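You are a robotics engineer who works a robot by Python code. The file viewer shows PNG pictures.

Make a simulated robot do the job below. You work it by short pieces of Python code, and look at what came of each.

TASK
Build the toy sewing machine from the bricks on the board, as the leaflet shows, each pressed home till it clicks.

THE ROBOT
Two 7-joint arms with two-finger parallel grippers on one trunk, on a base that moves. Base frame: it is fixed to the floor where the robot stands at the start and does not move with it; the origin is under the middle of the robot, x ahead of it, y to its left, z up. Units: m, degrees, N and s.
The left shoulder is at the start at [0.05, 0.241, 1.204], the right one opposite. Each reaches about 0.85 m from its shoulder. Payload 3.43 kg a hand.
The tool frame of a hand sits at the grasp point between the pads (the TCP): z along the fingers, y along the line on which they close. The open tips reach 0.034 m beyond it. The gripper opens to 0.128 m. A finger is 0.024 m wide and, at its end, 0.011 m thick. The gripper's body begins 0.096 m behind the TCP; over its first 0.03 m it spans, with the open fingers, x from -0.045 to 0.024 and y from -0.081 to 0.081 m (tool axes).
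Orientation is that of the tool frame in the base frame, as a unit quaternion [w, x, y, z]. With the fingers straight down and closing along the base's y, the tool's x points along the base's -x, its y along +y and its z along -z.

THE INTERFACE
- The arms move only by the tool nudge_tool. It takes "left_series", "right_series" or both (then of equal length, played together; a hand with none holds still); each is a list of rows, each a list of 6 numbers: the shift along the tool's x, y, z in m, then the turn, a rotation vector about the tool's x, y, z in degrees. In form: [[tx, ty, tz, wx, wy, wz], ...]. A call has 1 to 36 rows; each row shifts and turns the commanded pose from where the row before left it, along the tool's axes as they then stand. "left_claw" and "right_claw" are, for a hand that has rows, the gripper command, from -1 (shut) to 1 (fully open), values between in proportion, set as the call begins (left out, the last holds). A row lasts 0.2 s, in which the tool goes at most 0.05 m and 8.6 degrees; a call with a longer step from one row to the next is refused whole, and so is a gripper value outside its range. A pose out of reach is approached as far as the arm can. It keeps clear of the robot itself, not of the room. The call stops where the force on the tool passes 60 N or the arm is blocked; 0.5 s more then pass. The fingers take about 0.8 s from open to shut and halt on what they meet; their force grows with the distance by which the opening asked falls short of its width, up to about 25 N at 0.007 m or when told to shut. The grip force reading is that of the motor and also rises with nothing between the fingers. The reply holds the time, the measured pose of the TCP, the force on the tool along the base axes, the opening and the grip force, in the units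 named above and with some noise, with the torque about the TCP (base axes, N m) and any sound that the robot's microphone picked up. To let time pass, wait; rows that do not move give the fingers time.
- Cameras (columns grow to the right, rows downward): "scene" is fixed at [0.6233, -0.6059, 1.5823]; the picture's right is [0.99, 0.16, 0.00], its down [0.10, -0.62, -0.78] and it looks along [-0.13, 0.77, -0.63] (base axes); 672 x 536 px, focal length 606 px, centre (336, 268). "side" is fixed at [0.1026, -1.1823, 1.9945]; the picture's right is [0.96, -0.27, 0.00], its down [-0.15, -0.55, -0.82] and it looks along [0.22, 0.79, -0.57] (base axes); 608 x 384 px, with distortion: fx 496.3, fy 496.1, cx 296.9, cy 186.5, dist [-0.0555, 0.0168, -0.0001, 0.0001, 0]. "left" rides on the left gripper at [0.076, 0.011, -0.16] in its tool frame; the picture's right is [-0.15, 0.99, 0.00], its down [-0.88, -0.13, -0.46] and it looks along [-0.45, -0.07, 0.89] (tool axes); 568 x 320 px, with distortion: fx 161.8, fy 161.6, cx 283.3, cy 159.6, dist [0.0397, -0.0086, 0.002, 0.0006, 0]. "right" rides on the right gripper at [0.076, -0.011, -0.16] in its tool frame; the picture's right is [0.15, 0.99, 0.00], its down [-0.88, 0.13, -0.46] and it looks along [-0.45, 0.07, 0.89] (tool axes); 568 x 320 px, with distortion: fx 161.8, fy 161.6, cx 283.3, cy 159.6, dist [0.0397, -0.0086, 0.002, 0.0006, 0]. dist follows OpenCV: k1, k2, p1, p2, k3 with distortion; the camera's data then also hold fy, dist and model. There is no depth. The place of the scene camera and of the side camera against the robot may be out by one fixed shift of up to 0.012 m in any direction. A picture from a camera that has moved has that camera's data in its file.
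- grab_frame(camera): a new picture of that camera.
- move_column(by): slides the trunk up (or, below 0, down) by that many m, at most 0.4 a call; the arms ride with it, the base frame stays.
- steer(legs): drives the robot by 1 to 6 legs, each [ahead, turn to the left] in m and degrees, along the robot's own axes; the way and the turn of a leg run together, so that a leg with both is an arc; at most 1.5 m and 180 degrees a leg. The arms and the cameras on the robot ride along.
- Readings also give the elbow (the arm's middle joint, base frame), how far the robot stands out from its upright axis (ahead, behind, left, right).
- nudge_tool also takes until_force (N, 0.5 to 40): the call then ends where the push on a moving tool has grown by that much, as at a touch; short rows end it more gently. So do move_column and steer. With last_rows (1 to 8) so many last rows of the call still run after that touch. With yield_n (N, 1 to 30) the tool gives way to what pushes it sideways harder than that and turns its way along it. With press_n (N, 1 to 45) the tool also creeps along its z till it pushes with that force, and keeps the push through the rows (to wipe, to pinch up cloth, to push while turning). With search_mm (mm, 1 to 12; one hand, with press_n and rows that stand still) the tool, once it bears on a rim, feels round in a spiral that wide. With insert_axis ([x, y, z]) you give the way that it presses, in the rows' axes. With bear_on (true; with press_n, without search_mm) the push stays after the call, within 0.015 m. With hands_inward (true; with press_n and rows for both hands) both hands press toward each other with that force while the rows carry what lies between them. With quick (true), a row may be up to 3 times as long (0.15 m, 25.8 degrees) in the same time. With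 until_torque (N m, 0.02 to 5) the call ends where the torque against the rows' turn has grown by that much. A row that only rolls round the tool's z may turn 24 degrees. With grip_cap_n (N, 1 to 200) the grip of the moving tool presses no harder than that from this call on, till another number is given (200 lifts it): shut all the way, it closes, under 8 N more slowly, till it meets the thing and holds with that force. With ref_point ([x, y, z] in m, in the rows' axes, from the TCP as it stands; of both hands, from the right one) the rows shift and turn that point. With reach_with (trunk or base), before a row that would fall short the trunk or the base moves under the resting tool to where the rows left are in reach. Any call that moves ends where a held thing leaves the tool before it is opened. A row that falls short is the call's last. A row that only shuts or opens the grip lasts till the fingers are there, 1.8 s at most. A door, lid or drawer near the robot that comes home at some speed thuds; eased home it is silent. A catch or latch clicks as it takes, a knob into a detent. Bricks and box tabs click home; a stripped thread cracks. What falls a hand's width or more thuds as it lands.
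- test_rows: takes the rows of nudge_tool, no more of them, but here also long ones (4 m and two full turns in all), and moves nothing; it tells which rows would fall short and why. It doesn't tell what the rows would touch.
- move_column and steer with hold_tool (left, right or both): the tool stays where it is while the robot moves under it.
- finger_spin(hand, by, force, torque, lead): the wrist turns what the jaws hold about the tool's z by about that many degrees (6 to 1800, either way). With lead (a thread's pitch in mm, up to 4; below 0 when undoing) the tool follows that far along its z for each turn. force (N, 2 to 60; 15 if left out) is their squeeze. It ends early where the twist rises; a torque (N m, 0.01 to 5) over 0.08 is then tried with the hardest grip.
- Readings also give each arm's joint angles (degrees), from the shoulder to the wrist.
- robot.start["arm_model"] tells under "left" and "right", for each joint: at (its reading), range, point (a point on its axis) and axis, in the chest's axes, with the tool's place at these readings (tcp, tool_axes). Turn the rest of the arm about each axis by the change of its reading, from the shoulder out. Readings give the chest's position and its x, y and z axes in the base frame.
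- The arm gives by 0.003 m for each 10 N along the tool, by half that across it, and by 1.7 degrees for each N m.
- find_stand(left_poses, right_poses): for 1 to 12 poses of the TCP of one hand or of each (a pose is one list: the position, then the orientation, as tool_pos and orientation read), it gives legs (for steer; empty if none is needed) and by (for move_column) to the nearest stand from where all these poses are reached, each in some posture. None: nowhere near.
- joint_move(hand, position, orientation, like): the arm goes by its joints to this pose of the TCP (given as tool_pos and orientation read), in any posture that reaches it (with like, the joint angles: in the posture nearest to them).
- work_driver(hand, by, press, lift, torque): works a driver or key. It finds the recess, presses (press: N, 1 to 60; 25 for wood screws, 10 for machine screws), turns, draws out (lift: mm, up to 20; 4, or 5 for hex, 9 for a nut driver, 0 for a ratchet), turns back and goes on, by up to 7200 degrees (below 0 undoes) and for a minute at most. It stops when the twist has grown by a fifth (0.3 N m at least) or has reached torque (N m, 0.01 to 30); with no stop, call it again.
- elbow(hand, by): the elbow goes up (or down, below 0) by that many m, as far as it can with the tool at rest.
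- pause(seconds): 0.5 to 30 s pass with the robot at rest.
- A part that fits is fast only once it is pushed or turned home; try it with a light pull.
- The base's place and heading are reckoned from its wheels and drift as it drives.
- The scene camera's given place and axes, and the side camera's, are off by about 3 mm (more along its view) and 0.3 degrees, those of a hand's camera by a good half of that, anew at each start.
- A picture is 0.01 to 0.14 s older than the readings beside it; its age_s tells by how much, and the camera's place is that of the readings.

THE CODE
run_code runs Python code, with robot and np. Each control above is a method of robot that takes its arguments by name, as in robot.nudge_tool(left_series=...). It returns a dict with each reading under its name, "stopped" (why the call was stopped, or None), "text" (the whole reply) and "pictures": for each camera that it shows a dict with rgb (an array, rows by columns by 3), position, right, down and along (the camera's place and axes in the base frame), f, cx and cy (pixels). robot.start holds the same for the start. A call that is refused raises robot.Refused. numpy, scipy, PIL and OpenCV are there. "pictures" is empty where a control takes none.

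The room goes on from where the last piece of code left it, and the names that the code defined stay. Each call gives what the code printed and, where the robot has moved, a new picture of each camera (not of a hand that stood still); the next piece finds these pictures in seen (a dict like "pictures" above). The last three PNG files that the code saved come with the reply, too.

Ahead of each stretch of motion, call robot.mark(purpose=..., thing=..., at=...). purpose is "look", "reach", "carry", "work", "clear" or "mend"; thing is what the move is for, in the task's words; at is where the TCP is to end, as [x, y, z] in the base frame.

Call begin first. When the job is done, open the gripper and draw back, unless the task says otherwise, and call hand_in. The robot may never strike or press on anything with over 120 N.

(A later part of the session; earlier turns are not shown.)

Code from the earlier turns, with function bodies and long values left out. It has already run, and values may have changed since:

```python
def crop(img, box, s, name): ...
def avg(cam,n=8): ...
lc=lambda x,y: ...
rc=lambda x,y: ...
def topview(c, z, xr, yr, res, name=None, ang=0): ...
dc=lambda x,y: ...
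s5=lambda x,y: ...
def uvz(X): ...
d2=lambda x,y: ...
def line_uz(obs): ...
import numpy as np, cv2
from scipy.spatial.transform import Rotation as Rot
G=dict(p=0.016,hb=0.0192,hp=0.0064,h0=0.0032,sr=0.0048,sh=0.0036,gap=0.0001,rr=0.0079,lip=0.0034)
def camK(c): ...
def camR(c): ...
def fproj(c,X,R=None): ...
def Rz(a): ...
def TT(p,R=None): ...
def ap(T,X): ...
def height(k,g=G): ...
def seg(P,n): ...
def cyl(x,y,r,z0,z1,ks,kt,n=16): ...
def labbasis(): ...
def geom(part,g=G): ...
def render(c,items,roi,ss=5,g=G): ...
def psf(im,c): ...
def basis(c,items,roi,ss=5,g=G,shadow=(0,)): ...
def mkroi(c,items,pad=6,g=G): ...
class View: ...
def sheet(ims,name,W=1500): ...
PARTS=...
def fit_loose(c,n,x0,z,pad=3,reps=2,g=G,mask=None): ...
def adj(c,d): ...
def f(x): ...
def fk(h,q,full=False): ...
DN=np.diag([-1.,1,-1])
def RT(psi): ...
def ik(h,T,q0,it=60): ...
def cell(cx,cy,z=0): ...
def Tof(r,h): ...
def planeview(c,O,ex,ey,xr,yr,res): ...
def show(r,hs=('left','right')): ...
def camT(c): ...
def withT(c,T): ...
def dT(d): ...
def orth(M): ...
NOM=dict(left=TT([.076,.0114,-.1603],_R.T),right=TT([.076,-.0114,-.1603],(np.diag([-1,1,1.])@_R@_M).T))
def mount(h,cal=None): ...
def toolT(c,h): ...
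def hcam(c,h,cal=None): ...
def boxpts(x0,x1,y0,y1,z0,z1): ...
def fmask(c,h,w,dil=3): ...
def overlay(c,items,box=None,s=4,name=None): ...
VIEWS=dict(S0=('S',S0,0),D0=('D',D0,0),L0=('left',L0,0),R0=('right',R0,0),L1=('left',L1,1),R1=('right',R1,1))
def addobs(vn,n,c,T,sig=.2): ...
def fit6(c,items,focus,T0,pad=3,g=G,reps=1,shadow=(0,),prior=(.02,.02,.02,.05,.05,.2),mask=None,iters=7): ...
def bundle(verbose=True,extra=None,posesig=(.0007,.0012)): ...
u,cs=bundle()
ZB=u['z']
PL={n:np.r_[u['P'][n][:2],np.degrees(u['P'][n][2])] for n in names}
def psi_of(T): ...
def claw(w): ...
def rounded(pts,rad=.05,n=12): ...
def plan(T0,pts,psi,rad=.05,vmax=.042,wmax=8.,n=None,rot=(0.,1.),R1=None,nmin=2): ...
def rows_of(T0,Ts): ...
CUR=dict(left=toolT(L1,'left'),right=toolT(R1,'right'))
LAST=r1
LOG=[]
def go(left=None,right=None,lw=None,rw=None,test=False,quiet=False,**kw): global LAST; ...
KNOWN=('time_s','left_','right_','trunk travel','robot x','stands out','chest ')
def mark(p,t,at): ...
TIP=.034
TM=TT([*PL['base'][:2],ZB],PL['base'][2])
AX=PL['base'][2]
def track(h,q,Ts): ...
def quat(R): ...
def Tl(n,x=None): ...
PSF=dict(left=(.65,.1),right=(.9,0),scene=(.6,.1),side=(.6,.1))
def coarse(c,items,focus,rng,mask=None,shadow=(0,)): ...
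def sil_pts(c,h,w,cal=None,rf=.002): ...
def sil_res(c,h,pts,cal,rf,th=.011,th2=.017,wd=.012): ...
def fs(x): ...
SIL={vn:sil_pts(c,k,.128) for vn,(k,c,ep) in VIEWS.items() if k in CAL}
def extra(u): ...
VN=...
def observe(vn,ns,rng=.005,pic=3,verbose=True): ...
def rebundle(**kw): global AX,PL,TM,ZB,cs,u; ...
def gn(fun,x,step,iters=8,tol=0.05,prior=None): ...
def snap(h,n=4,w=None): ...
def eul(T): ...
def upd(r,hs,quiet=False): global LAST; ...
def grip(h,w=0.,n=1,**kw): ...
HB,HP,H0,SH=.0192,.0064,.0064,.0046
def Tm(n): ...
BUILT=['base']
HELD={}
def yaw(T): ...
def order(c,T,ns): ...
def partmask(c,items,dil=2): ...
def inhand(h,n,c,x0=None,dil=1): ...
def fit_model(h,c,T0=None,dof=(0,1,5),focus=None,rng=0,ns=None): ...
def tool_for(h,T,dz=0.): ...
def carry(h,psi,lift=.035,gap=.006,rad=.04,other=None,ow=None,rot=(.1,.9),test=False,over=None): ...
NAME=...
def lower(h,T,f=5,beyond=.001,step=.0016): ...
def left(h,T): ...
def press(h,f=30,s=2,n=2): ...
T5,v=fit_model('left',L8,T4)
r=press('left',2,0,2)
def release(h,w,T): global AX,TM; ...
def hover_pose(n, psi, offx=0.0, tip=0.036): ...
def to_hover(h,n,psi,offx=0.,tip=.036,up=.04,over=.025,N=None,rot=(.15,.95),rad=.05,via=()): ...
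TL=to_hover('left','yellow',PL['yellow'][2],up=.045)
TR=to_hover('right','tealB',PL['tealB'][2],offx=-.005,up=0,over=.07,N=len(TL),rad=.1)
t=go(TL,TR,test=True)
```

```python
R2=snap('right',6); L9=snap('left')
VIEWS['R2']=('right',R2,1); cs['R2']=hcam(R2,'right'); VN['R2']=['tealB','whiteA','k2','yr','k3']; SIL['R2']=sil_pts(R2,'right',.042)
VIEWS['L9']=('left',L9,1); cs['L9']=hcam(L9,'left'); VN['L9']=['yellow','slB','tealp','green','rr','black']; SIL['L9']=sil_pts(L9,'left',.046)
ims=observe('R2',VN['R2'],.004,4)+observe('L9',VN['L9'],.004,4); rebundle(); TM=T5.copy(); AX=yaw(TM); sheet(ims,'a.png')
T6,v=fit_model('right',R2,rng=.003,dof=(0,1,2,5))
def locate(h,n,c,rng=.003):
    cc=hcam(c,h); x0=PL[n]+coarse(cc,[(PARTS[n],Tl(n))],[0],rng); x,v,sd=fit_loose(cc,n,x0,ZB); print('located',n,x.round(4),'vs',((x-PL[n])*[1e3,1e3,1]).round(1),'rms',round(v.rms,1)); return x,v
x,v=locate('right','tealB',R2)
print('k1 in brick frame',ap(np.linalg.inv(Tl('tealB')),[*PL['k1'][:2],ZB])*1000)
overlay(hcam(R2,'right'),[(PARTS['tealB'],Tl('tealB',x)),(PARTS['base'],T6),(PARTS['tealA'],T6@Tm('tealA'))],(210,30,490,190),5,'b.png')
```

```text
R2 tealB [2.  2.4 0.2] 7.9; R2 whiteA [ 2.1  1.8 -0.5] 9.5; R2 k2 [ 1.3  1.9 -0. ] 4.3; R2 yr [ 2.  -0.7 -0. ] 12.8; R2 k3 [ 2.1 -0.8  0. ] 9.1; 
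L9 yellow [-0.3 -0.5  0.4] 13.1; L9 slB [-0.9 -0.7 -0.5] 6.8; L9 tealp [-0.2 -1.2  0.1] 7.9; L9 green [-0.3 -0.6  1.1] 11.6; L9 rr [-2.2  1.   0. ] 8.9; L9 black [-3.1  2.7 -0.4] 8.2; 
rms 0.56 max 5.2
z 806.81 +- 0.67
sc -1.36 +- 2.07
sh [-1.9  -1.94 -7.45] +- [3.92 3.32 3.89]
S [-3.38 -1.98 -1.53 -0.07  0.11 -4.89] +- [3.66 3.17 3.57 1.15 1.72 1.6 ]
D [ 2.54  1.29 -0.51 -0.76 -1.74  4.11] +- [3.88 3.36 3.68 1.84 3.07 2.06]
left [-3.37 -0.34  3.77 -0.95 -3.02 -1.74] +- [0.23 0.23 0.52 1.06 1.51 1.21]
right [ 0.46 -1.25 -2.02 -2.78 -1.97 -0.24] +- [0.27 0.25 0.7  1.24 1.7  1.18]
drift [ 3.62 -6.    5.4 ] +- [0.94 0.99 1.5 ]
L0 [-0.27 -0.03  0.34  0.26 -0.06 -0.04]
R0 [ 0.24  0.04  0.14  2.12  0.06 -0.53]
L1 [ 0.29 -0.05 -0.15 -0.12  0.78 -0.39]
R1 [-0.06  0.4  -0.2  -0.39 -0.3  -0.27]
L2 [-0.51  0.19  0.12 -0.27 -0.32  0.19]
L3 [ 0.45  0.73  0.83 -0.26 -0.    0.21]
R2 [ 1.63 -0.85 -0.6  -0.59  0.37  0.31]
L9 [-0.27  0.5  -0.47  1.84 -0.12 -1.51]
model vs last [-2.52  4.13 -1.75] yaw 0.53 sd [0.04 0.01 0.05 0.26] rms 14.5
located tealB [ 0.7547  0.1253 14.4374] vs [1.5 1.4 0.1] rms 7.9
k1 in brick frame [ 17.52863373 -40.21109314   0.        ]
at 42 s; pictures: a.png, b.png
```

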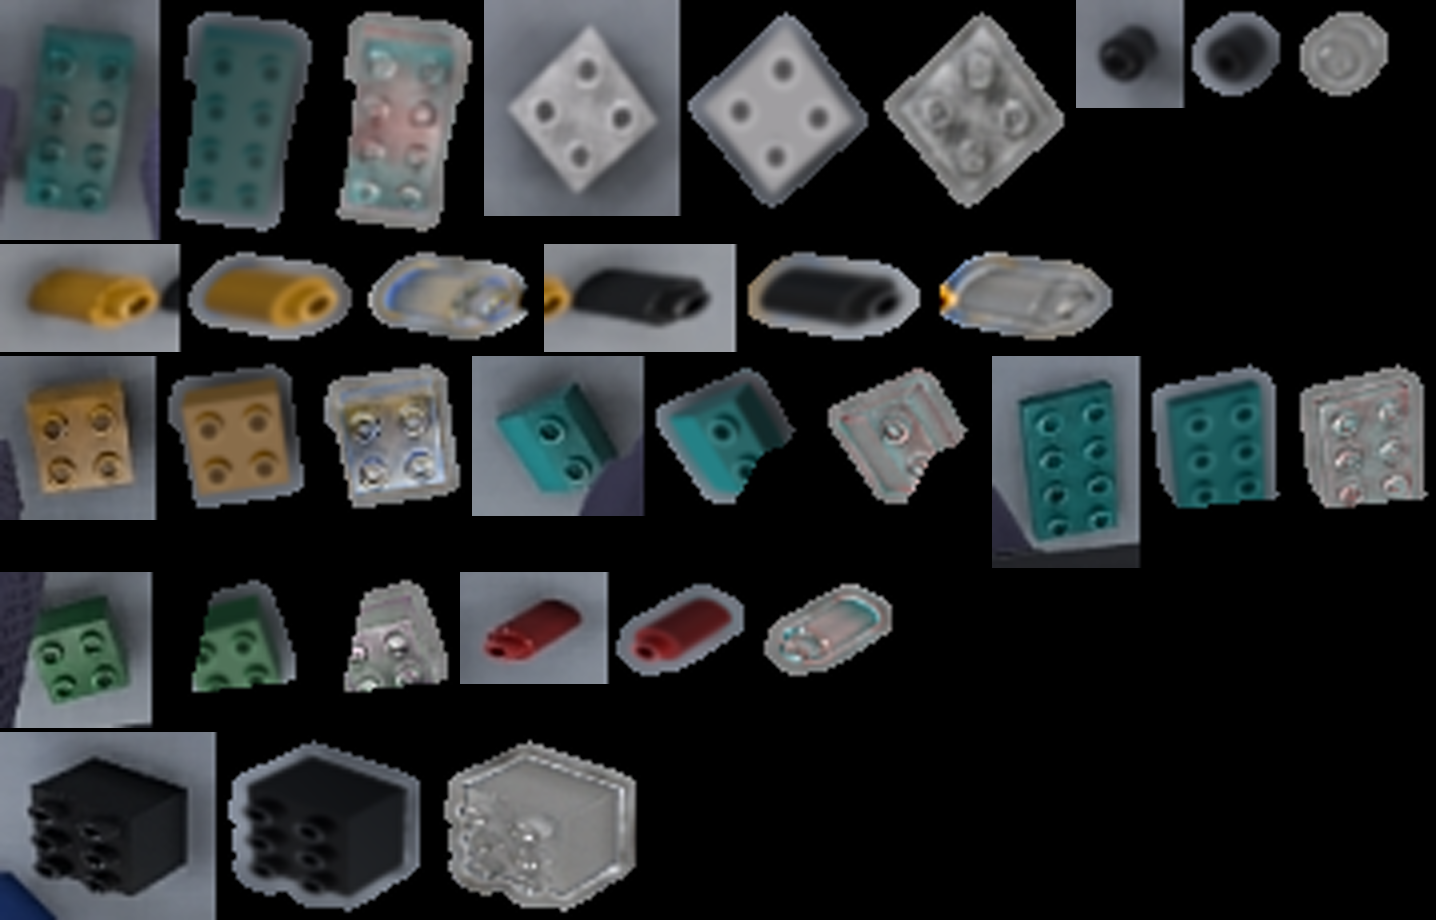

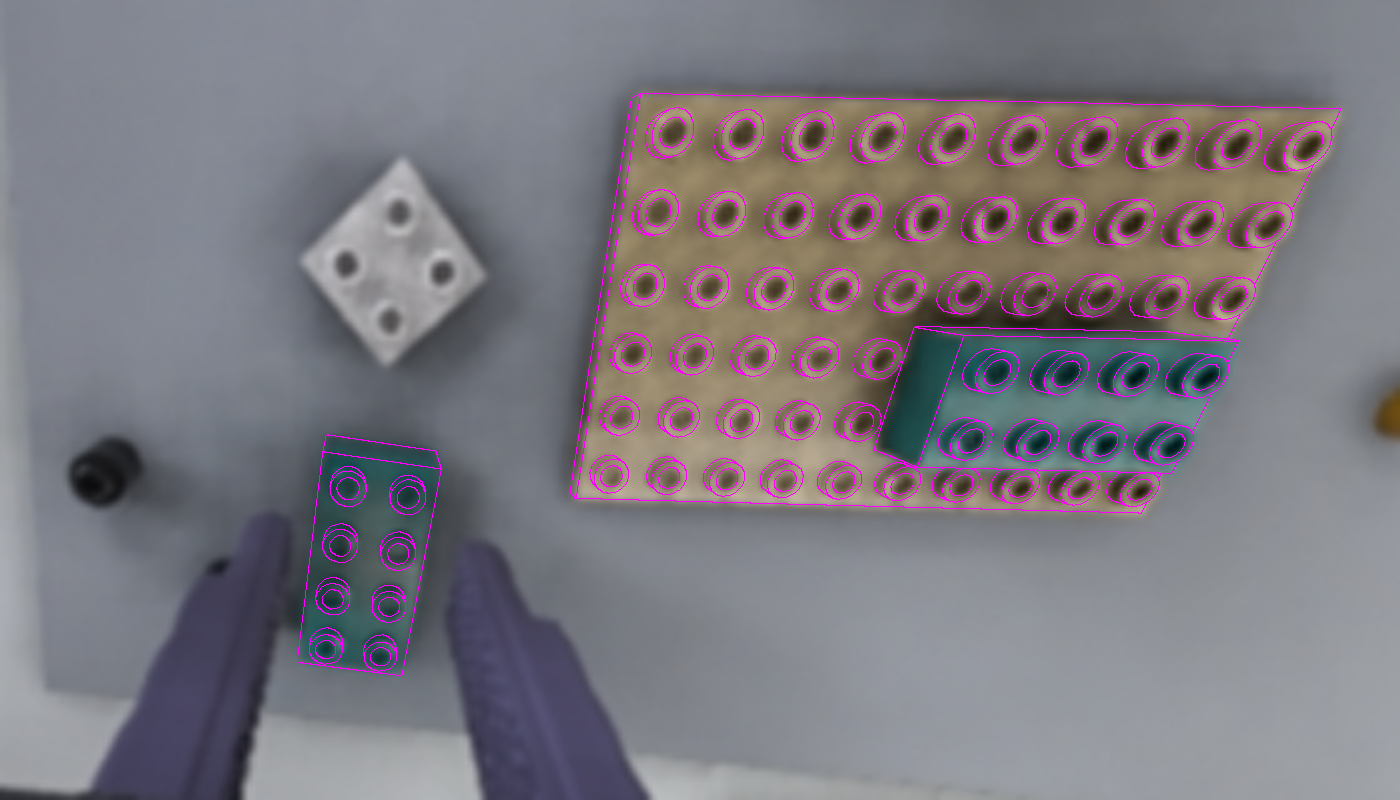

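```python
def fuse(Ta,Tb): return TT((Ta[:3,3]+Tb[:3,3])/2,Rot.from_matrix([Ta[:3,:3],Tb[:3,:3]]).mean().as_matrix())
def settool(c,h,T): c.update(withT(c,T@NOM[h])); c['tool']=T.copy(); CUR[h]=T.copy()
def snap(h,n=4,w=None):
    c=avg(h,n); c['psf']=PSF[h]; c['raw']=toolT(c,h); settool(c,h,fuse(c['raw'],Tof(LAST,h)))
    c['w']=(LAST[h+'_gripper_width']+(.001 if LAST[h+'_gripper_force']>10 else 0)) if w is None else w; c['mask']=fmask(c,h,c['w']); return c
def upd(r,hs,quiet=False):
    global LAST
    LAST=r
    for h in hs: CUR[h]=fuse(toolT(robot.grab_frame(camera=h)['pictures'][h],h),Tof(r,h))
    LOG.append({k:v for k,v in r.items() if k!='pictures'}); LOG[-1]['cur']={h:CUR[h].copy() for h in CUR}
    if not quiet:
        print('t',r['time_s'],'stopped:',r['stopped'] and r['stopped'][:90])
        for h in hs: print(' ',h,CUR[h][:3,3].round(4),eul(CUR[h]).round(2),'F',r[h+'_contact_force'],'M',r[h+'_ft_torque'],'w',r[h+'_gripper_width'],r[h+'_gripper_force'],'q',np.round(r[h+'_joint angles']).astype(int))
    ex=[l for l in r['text'].split('\n') if not l.startswith(KNOWN) and 'joints allow' not in l and not l.startswith('stopped in')]
    if ex: print(' >>',ex)
def descend(h,n,x,psi,offx=0.,tip=.008,**kw):
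    p=np.r_[x[:2],ZB+TIP+tip]-RT(psi)@[offx,0,0]; mark('reach',NAME[n],p); d=CUR[h][2,3]-p[2]
    r=go(**{h:plan(CUR[h],[p+[0,0,d*.6],p],psi,vmax=.016,rot=(0,.5),nmin=3)},**kw); print('  aim',p.round(4)); return r
def take(h,n,x):
    grip(h); c=snap(h); x0=np.array(x,float); Th,v=inhand(h,n,c,x0); HELD[h]=(n,Th,0); return c,v
def pic(h,c,items,name='b.png',box=(200,70,370,210),s=7): overlay(hcam(c,h),items,box,s,name)
def align(h,rng=.003,dof=(0,1,2,5),name='b.png',focus=None):
    c=snap(h); T,v=fit_model(h,c,rng=rng,dof=dof,focus=focus); left(h,T); n,Th,a=HELD[h]
    pic(h,c,[(PARTS[k],T@Tm(k)) for k in order(hcam(c,h),T,BUILT)]+[(PARTS[n],c['tool']@Th)],name); return c,T,v
T=R2['tool'].copy(); T[2,3]+=.0014; settool(R2,'right',T)
x,v=locate('right','tealB',R2)
descend('right','tealB',x,x[2],offx=-.003)
c,v=take('right','tealB',x); sheet([v.pic(5)],'a.png')
if 'every row' in carry('right',AX,lift=.04,test=True):
    carry('right',AX,lift=.04,over=.025)
    c,T,v=align('right')
```

```text
located tealB [ 0.7553  0.1255 14.4122] vs [2.1 1.7 0. ] rms 7.9
t 43.0 stopped: None
  right [0.7521 0.122  0.8485] [-0.19  0.11 14.38] F [-0.8, 0.2, -0.3] M [-0.04, 0.0, 0.0] w 0.0419 0.0 q [  74   29  -85   72 -103   83 -142]
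  aim [0.7524 0.1248 0.8488]
t 44.0 stopped: None
  right [0.7515 0.1222 0.8485] [-0.09 -0.29 14.44] F [-0.5, -0.1, 0.3] M [-0.01, 0.0, -0.04] w 0.0306 25.1 q [  73   29  -85   72 -103   83 -141]
in hand tealB [-2.44 -0.36 41.72] yaw -1.52 rms 10.2
14 rows: every row is in reach
aim [0.6653 0.2063 0.8657] -68.02
t 47.1 stopped: None
  right [0.6653 0.2071 0.873 ] [ -0.04   0.72 -68.22] F [-2.7, -1.0, 13.2] M [0.33, 0.13, 0.04] w 0.0306 25.0 q [  70   24  -80   88 -107   90  -39]
aim [0.6653 0.2063 0.8657] -68.02
model vs last [-0.47  3.37 -0.89] yaw 0.59 sd [0.02 0.03 0.08 0.46] rms 14.6
 left to go (tool axes, mm) [-0.47  3.36 18.79] turn [ 0.05 -1.02 -0.79]
at 47 s; pictures: scene, right, side, a.png, b.png
```

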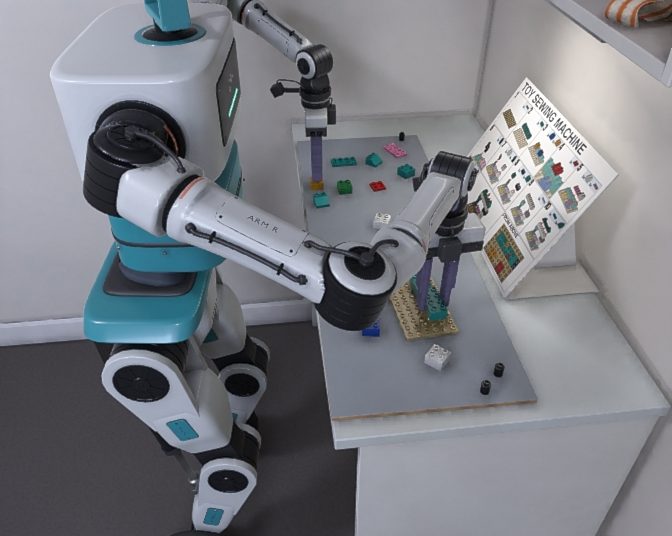

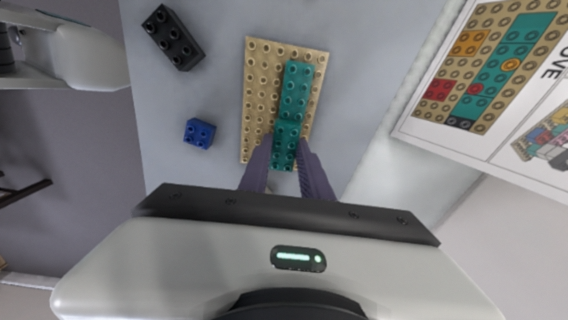

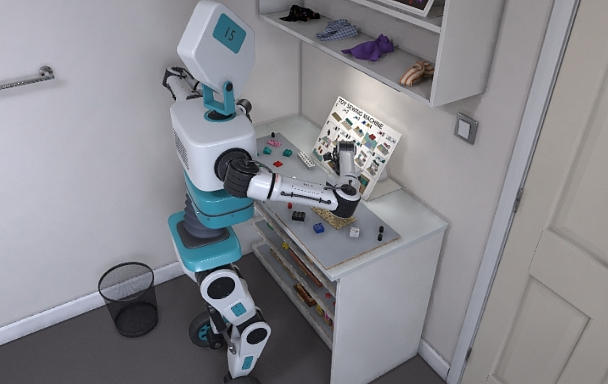

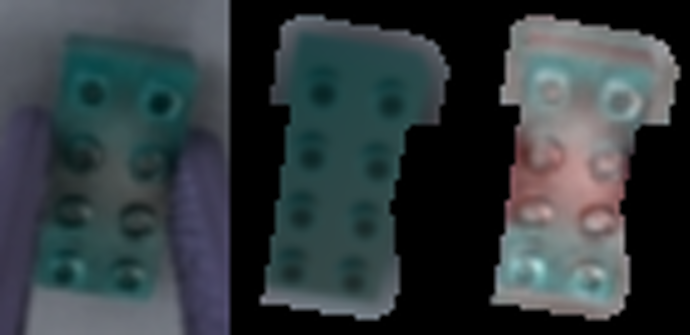

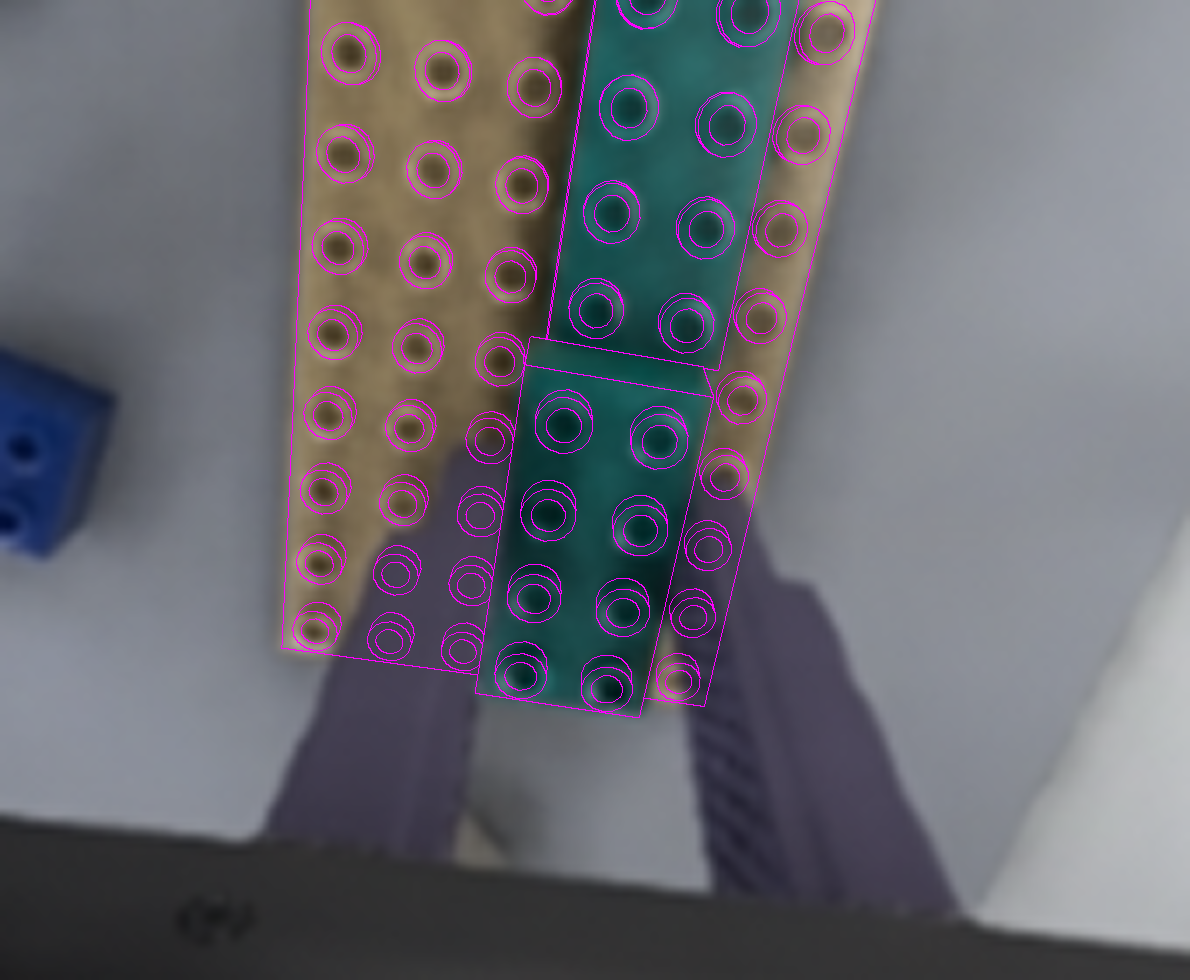

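```python
def refit_held(h,c,T,dof=(0,1,2,4,5),prior=(.003,.003,.003,.05,.05,.05),base=None):
    n,Th,a=HELD[h]; c2=dict(c); c2['mask']=fmask(c,h,c['w'],0); cc=hcam(c2,h); ns=order(cc,T,BUILT); bg=[(PARTS[k],T@Tm(k)) for k in ns]
    Th=Th if base is None else base; st=np.array([.0004,.0004,.0006,.02,.015,.01])[list(dof)]
    for rep in range(2):
        def mk(x): d=np.zeros(6); d[list(dof)]=x; return bg+[(PARTS[n],c['tool']@Th@dT(d))]
        v=View(cc,mk(np.zeros(len(dof))),[len(bg)],pad=2)
        x,sd=gn(lambda x,up:v.res(mk(x),upd=up),np.zeros(len(dof)),st,iters=5,prior=np.array(prior)[list(dof)]); d=np.zeros(6); d[list(dof)]=x; Th=Th@dT(d)
    print('held',(Th[:3,3]*1000).round(2),'rot',Rot.from_matrix(DN@Th[:3,:3]).as_euler('xyz',degrees=True).round(2),'sd',(sd*1000).round(2),round(v.rms,1)); return Th,v
print(Rot.from_matrix(DN@HELD['right'][1][:3,:3]).as_euler('xyz',degrees=True).round(2))
Th2,v=refit_held('right',c,T); Th3,v3=refit_held('right',c,T,dof=(0,1,4,5)); sheet([v.pic(6),v3.pic(6)],'a.png')
S=avg('scene',4); crop(S['rgb'],(380,260,480,350),10,'c.png')
```

```text
[ 0.08  0.3  -1.52]
held [-4.63  0.52 46.66] rot [ 0.08 -0.96 -0.11] sd [0.31 0.08 0.51 7.92 2.75] 10.5
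held [-1.98  0.15 41.72] rot [ 0.09  0.61 -0.14] sd [0.14 0.07 6.36 2.53] 10.6
at 47 s; pictures: a.png, c.png
```

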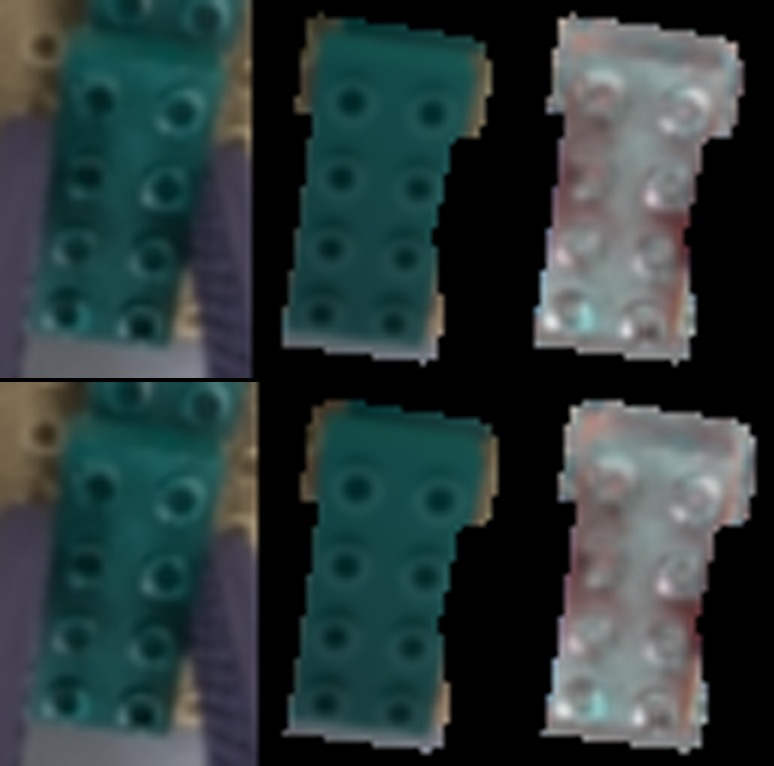

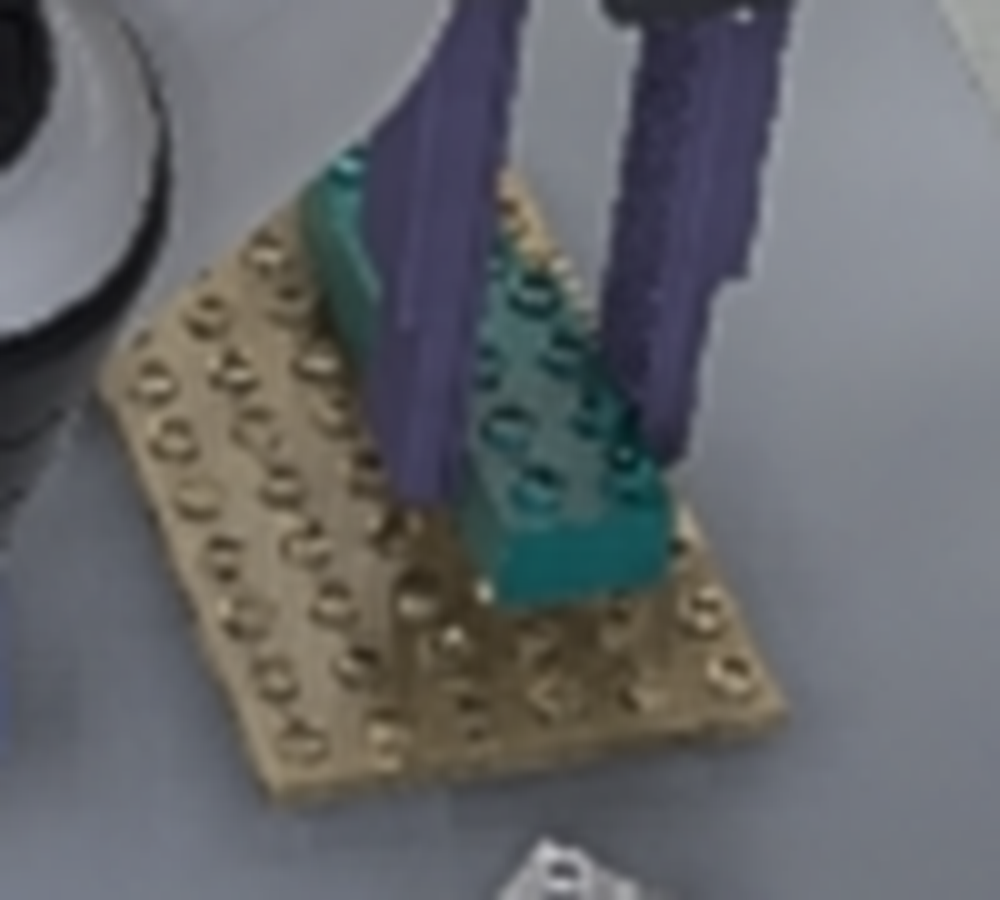

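```python
def hpf(A,m,shape,sg):
    H,W=shape; m=m.reshape(H,W).astype(np.float32); den=cv2.GaussianBlur(m,(0,0),sg)+1e-4; out=np.empty(A.shape,np.float32)
    for k in range(A.shape[1]):
        a=np.ascontiguousarray(A[:,k],np.float32).reshape(H,W); out[:,k]=(a-.9*cv2.GaussianBlur(a*m,(0,0),sg)/den).ravel() if a.any() else 0
    return out
def _res(s,items,g=G,c=None,upd=False):
    B0,_=basis(s.c if c is None else c,items,s.roi,s.ss,g,s.shadow); x0,y0,x1,y1=s.roi; sh=(y1-y0,x1-x0); keep=np.abs(B0[s.w0>0]).sum(0)>1e-3; B0=B0[:,keep]
    if not hasattr(s,'Ih'): s.Ih=hpf(s.I,s.w0,sh,HPS).astype(float)
    ok=s.w0>0; B=hpf(B0,s.w0,sh,HPS)[ok].astype(float); I=s.Ih[ok]
    for it in range(2 if upd else 1):
        w=s.w[ok][:,None]; Bw=B*w; co=np.linalg.solve(Bw.T@Bw+1e-3*np.eye(B.shape[1]),Bw.T@(I*w)); r=I-B@co
        if upd:
            e=np.linalg.norm(r,axis=1); sc=max(3*np.median(e),10); s.w[ok]=1/np.sqrt(np.sqrt(1+(e/sc)**2)); s.M=s.I.copy(); s.M[ok]-=r; s.rms=np.sqrt((e**2).mean()/3)
    return (r*s.w[ok][:,None]).ravel()
HPS=2.5; View.res=_res
Th2,v=refit_held('right',c,T); Th3,v3=refit_held('right',c,T,dof=(0,1,4,5)); Th4,v4=refit_held('right',c,T,dof=(0,1,5))
T,vv=fit_model('right',c,T,dof=(0,1,2,5))
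a_=HELD['right'][2]; HELD['right']=('tealB',Th4,a_); left('right',T)
D=np.linalg.inv(CUR['right'])@tool_for('right',T); dz=np.degrees(Rot.from_matrix(D[:3,:3]).as_rotvec())[2]
mark('mend',NAME['tealB'],CUR['right'][:3,3])
r=robot.nudge_tool(right_series=[[0,0,-.008,0,0,0],[float(D[0,3]-.002),float(D[1,3]),0,0,0,float(dz)]]); upd(r,['right'])
c,T,v=align('right'); Th4,v4=refit_held('right',c,T,dof=(0,1,5)); Th3,v3=refit_held('right',c,T,dof=(0,1,4,5))
```

```text
held [-3.35  0.08 43.38] rot [ 0.07 -1.16 -0.49] sd [0.2  0.04 0.31 4.55 1.68] 5.7
held [-2.48 -0.03 41.72] rot [ 0.08 -0.63 -0.4 ] sd [0.1  0.04 4.09 1.61] 5.8
held [-2.1  -0.04 41.72] rot [ 0.09  0.29 -0.52] sd [0.04 0.04 1.63] 5.9
model vs last [-0.5   3.41 -0.13] yaw 0.46 sd [0.01 0.02 0.06 0.32] rms 6.8
 left to go (tool axes, mm) [-0.81  3.05 18.03] turn [ 0.04 -1.02  0.34]
t 47.8 stopped: None
  right [0.6685 0.2057 0.8747] [ -0.37  -0.07 -68.27] F [0.3, 0.1, 0.6] M [-0.04, 0.01, -0.03] w 0.0303 25.1 q [  71   23  -80   87 -107   91  -40]
model vs last [-0.82  3.61  0.56] yaw 0.34 sd [0.01 0.02 0.05 0.29] rms 6.8
 left to go (tool axes, mm) [ 2.26  0.88 19.04] turn [-0.28 -0.22  0.42]
held [-2.31  0.02 41.72] rot [ 0.09  0.29 -0.27] sd [0.04 0.04 1.64] 5.7
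held [-2.25  0.03 41.72] rot [ 0.09  0.45 -0.26] sd [0.09 0.04 3.68 1.64] 5.7
at 48 s; pictures: scene, right, side, b.png
```

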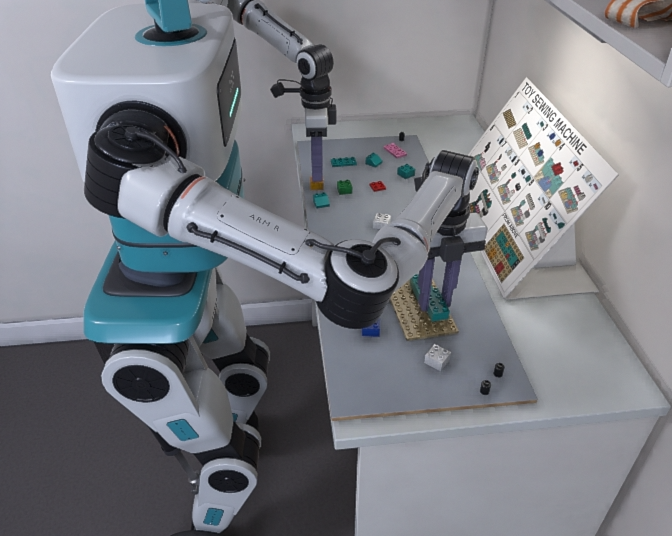

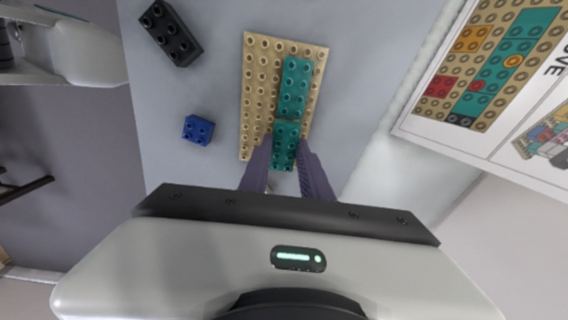

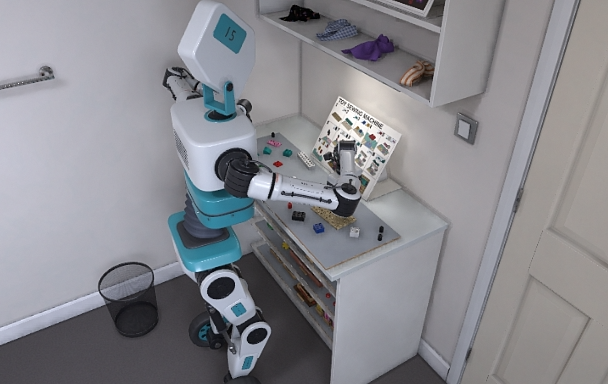

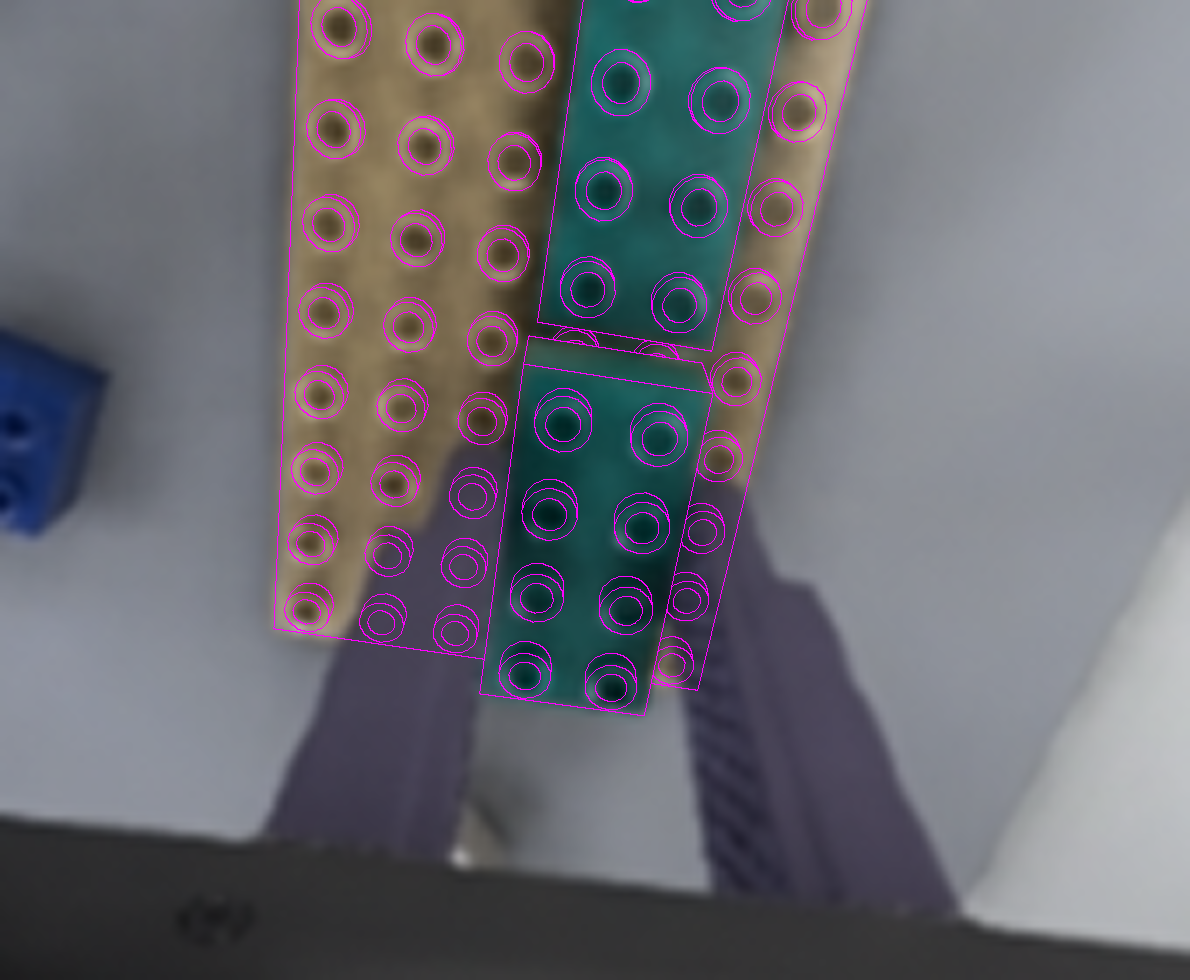

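```python
HELD['right']=('tealB',Th4,a_)
def lower(h,T,f=5,beyond=.001,step=.0018,side=None,ztop=0.):
    """side: offset (model axes) kept until the part's bottom is below ztop (a neighbour's top)"""
    Tg=tool_for(h,T); d=CUR[h][2,3]-Tg[2,3]; z1=min(d-.0005,SH+.002); Ts=[]
    if side is not None:
        o=T[:3,:3]@np.array(side); zz=max(ztop-.004,z1+.001)
        if d>zz+.001:
            for z in np.linspace(d,zz,int(np.ceil((d-zz)/.0045))+1)[1:]: Ts.append(TT(o+[0,0,z])@Tg)
    elif d-z1>.005:
        for z in np.linspace(d,z1,int(np.ceil((d-z1)/.0045))+1)[1:-1]: Ts.append(TT([0,0,z])@Tg)
    zs=[z1]+list(np.linspace(z1,-beyond,int(np.ceil((z1+beyond)/step))+1)[1:]); Ts+=[TT([0,0,z])@Tg for z in zs]
    mark('work',NAME[HELD[h][0]],Tg[:3,3]); r=go(**{h:Ts},until_force=f); left(h,T); return r
r=lower('right',T,side=[.002,0,0],ztop=HB)
c,T,v=align('right',rng=0)
```

```text
t 49.8 stopped: stopped in row 7 (right hand): the force on the tool changed by as much as was asked; the 
  right [0.6695 0.2069 0.8586] [ -0.05  -0.55 -69.05] F [-1.3, 0.7, 1.4] M [-0.02, -0.02, 0.01] w 0.0303 25.4 q [  70   23  -82   86 -109   90  -39]
 left to go (tool axes, mm) [ 1.68 -0.72  2.94] turn [ 0.04  0.26 -0.12]
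model vs last [ 0.26 -1.14  2.6 ] yaw 0.56 sd [0.04 0.04 0.12 0.79] rms 10.6
 left to go (tool axes, mm) [ 0.69 -5.36  0.92] turn [ 0.04  0.26 -0.34]
at 50 s; pictures: scene, right, side, b.png
```

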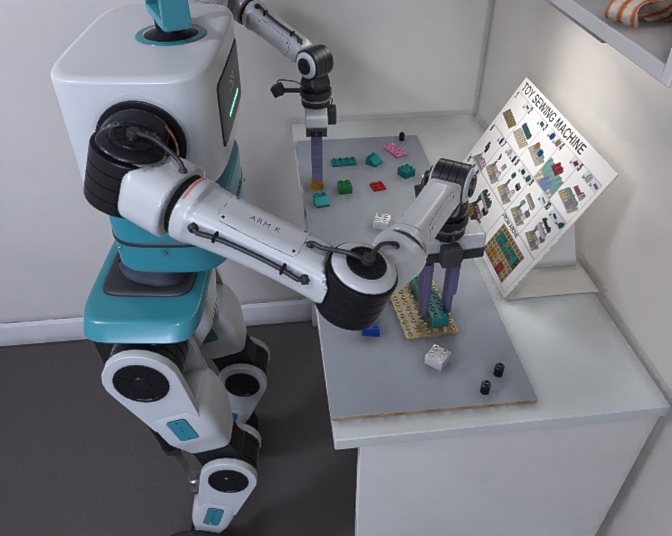

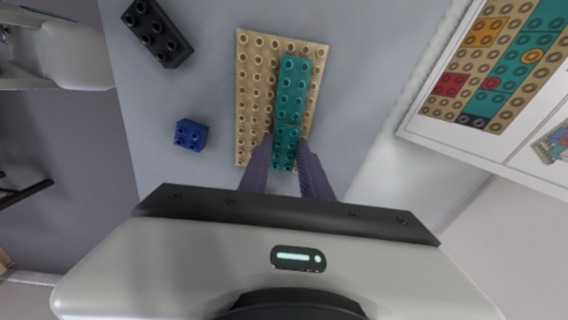

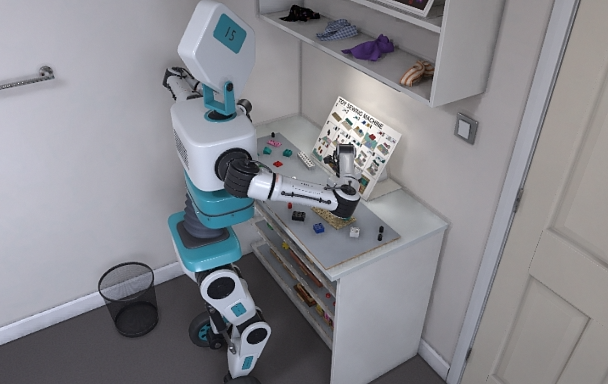

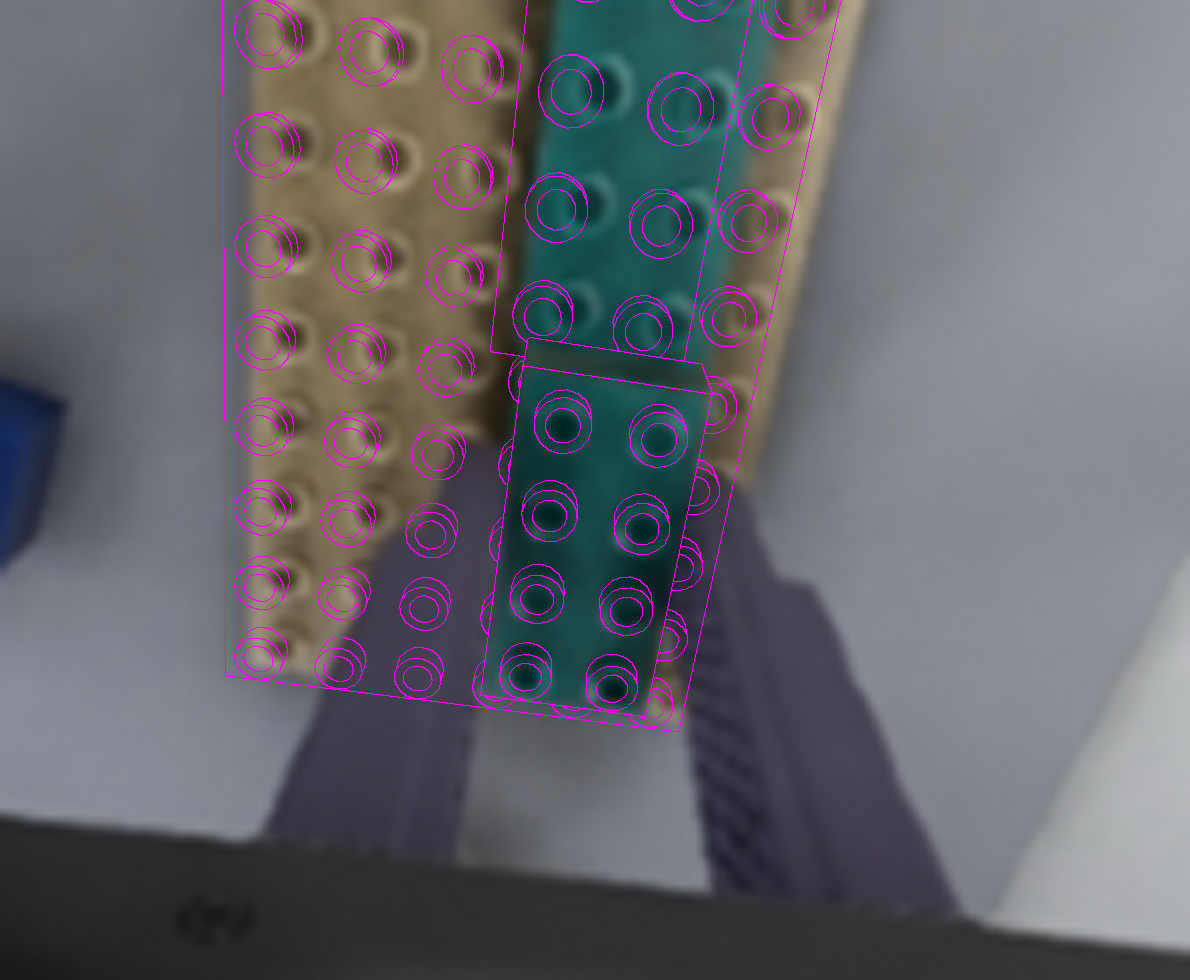

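```python
def align(h,rng=.003,dof=(0,1,2,5),name='b.png',focus=None,c=None,box=(200,60,370,200)):
    global TM,AX
    c=snap(h) if c is None else c; T0=TM.copy(); T,v=fit_model(h,c,T0,rng=rng,dof=dof,focus=focus); left(h,T); n,Th,a=HELD[h]
    if v.rms<9.5: TM=T.copy(); TM[2,3]=ZB; AX=yaw(TM)
    else: print('POOR FIT')
    pic(h,c,[(PARTS[k],T@Tm(k)) for k in order(hcam(c,h),T,BUILT)]+[(PARTS[n],c['tool']@Th)],name,box); return c,T,v
c,T,v=align('right',rng=.005,c=c)
```

```text
model vs last [-0.75  2.96 -0.66] yaw 0.42 sd [0.01 0.01 0.05 0.26] rms 6.5
 left to go (tool axes, mm) [ 1.65 -1.33  4.16] turn [ 0.04  0.26 -0.2 ]
at 50 s; pictures: b.png
```

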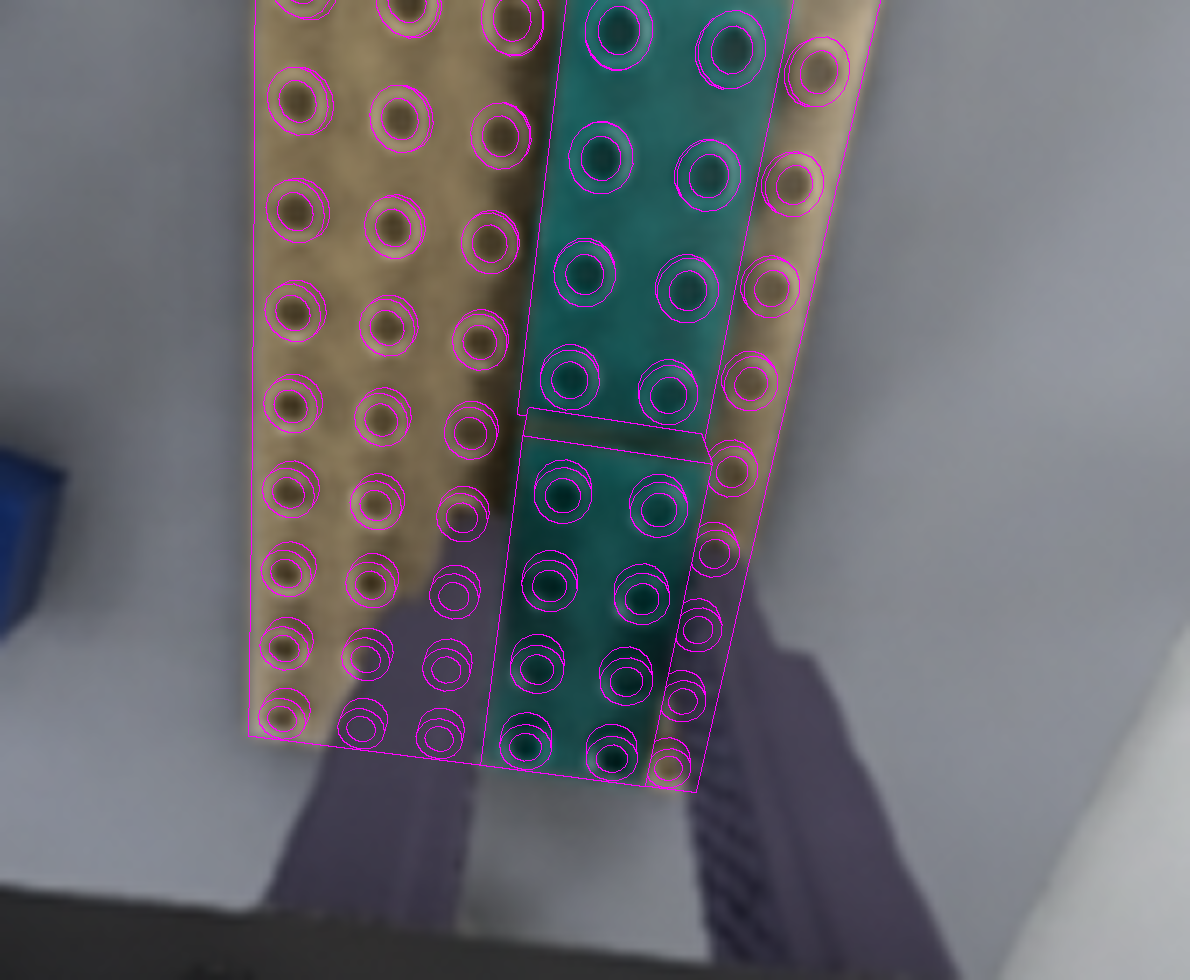

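```python
def slide(h,T,f=3,gain=1.,n=2):
    D=np.linalg.inv(CUR[h])@tool_for(h,T); rv=np.degrees(Rot.from_matrix(D[:3,:3]).as_rotvec())
    rows=[[float(gain*D[0,3]/n),float(gain*D[1,3]/n),0,0,0,float(rv[2]/n)]]*n
    r=robot.nudge_tool(**{h+'_series':rows},press_n=f); upd(r,[h]); return r
r=slide('right',T)
c,T,v=align('right',rng=.002)
```

```text
t 50.6 stopped: None
  right [0.6681 0.2083 0.8589] [  0.04  -0.84 -69.06] F [1.3, -1.0, 4.9] M [-0.2, -0.02, 0.03] w 0.0303 25.1 q [  70   22  -82   86 -109   90  -38]
model vs last [-0.78 -0.1  -0.12] yaw -0.05 sd [0.01 0.02 0.05 0.27] rms 6.9
 left to go (tool axes, mm) [ 0.7  -0.67  4.07] turn [ 0.13  0.54 -0.16]
at 51 s; pictures: scene, side, b.png
```

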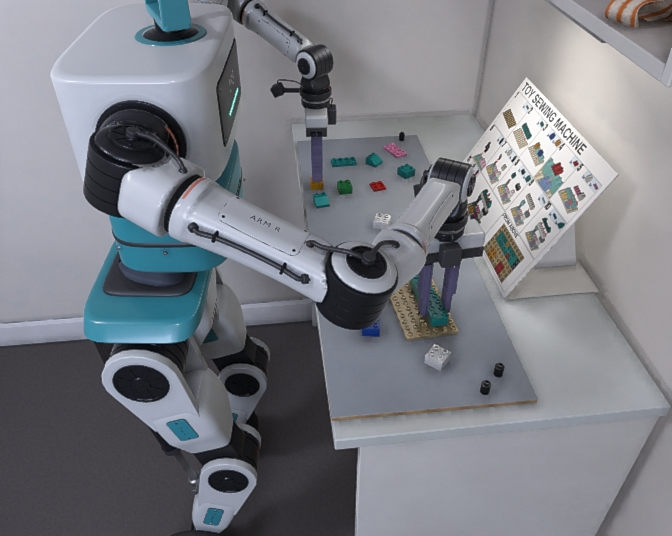

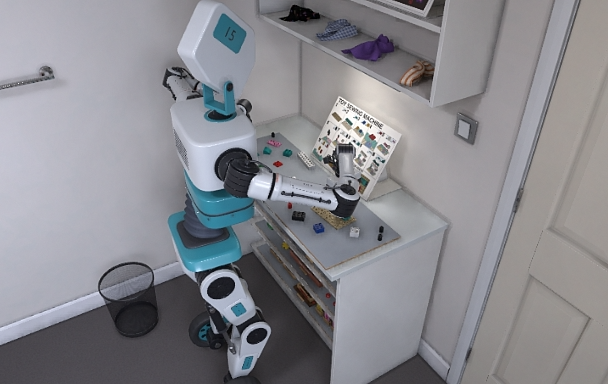

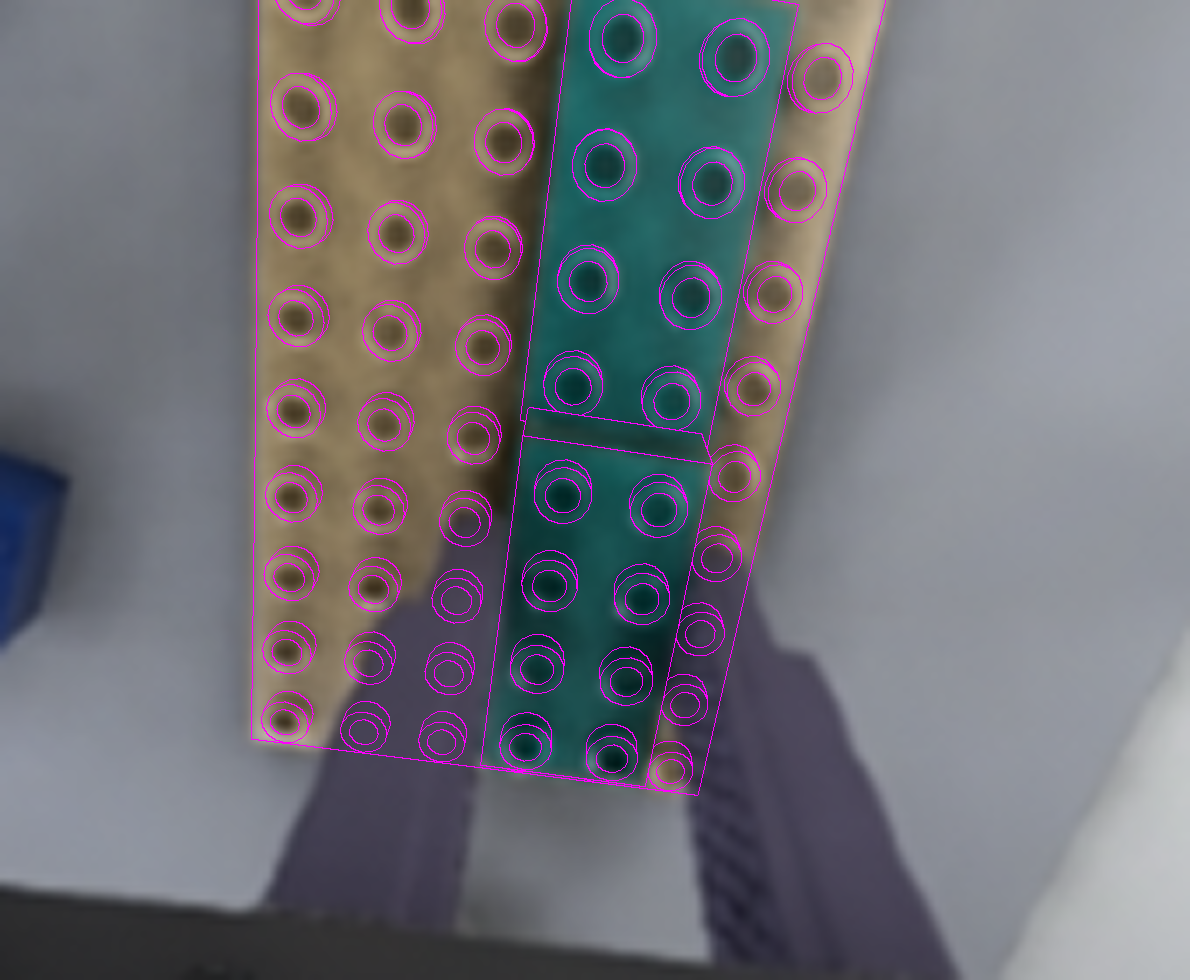

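```python
def home(h,T,f=32,n=5,corr=True):
    D=np.linalg.inv(CUR[h])@tool_for(h,T); rv=np.degrees(Rot.from_matrix(D[:3,:3]).as_rotvec())
    rows=[[float(D[0,3]),float(D[1,3]),0,*map(float,rv)] if corr else [0.]*6]+[[0.]*6]*(n-1)
    mark('work',NAME[HELD[h][0]],tool_for(h,T)[:3,3]); r=robot.nudge_tool(**{h+'_series':rows},press_n=f); upd(r,[h]); return 'click' in r['text']
ok=home('right',T)
c,T,v=align('right',rng=.003)
```

```text
t 51.8 stopped: None
  right [0.6676 0.2089 0.8546] [  0.07  -0.2  -69.03] F [-2.6, -5.7, 31.2] M [-0.26, 0.05, -0.02] w 0.0307 24.6 q [  69   22  -82   86 -109   89  -39]
 >> ['heard: click']
model vs last [-0.19  0.23  0.38] yaw 0.16 sd [0.01 0.02 0.05 0.27] rms 6.7
 left to go (tool axes, mm) [ 0.13 -0.04 -0.73] turn [ 0.15 -0.1  -0.29]
at 52 s; pictures: scene, right, side, b.png
```

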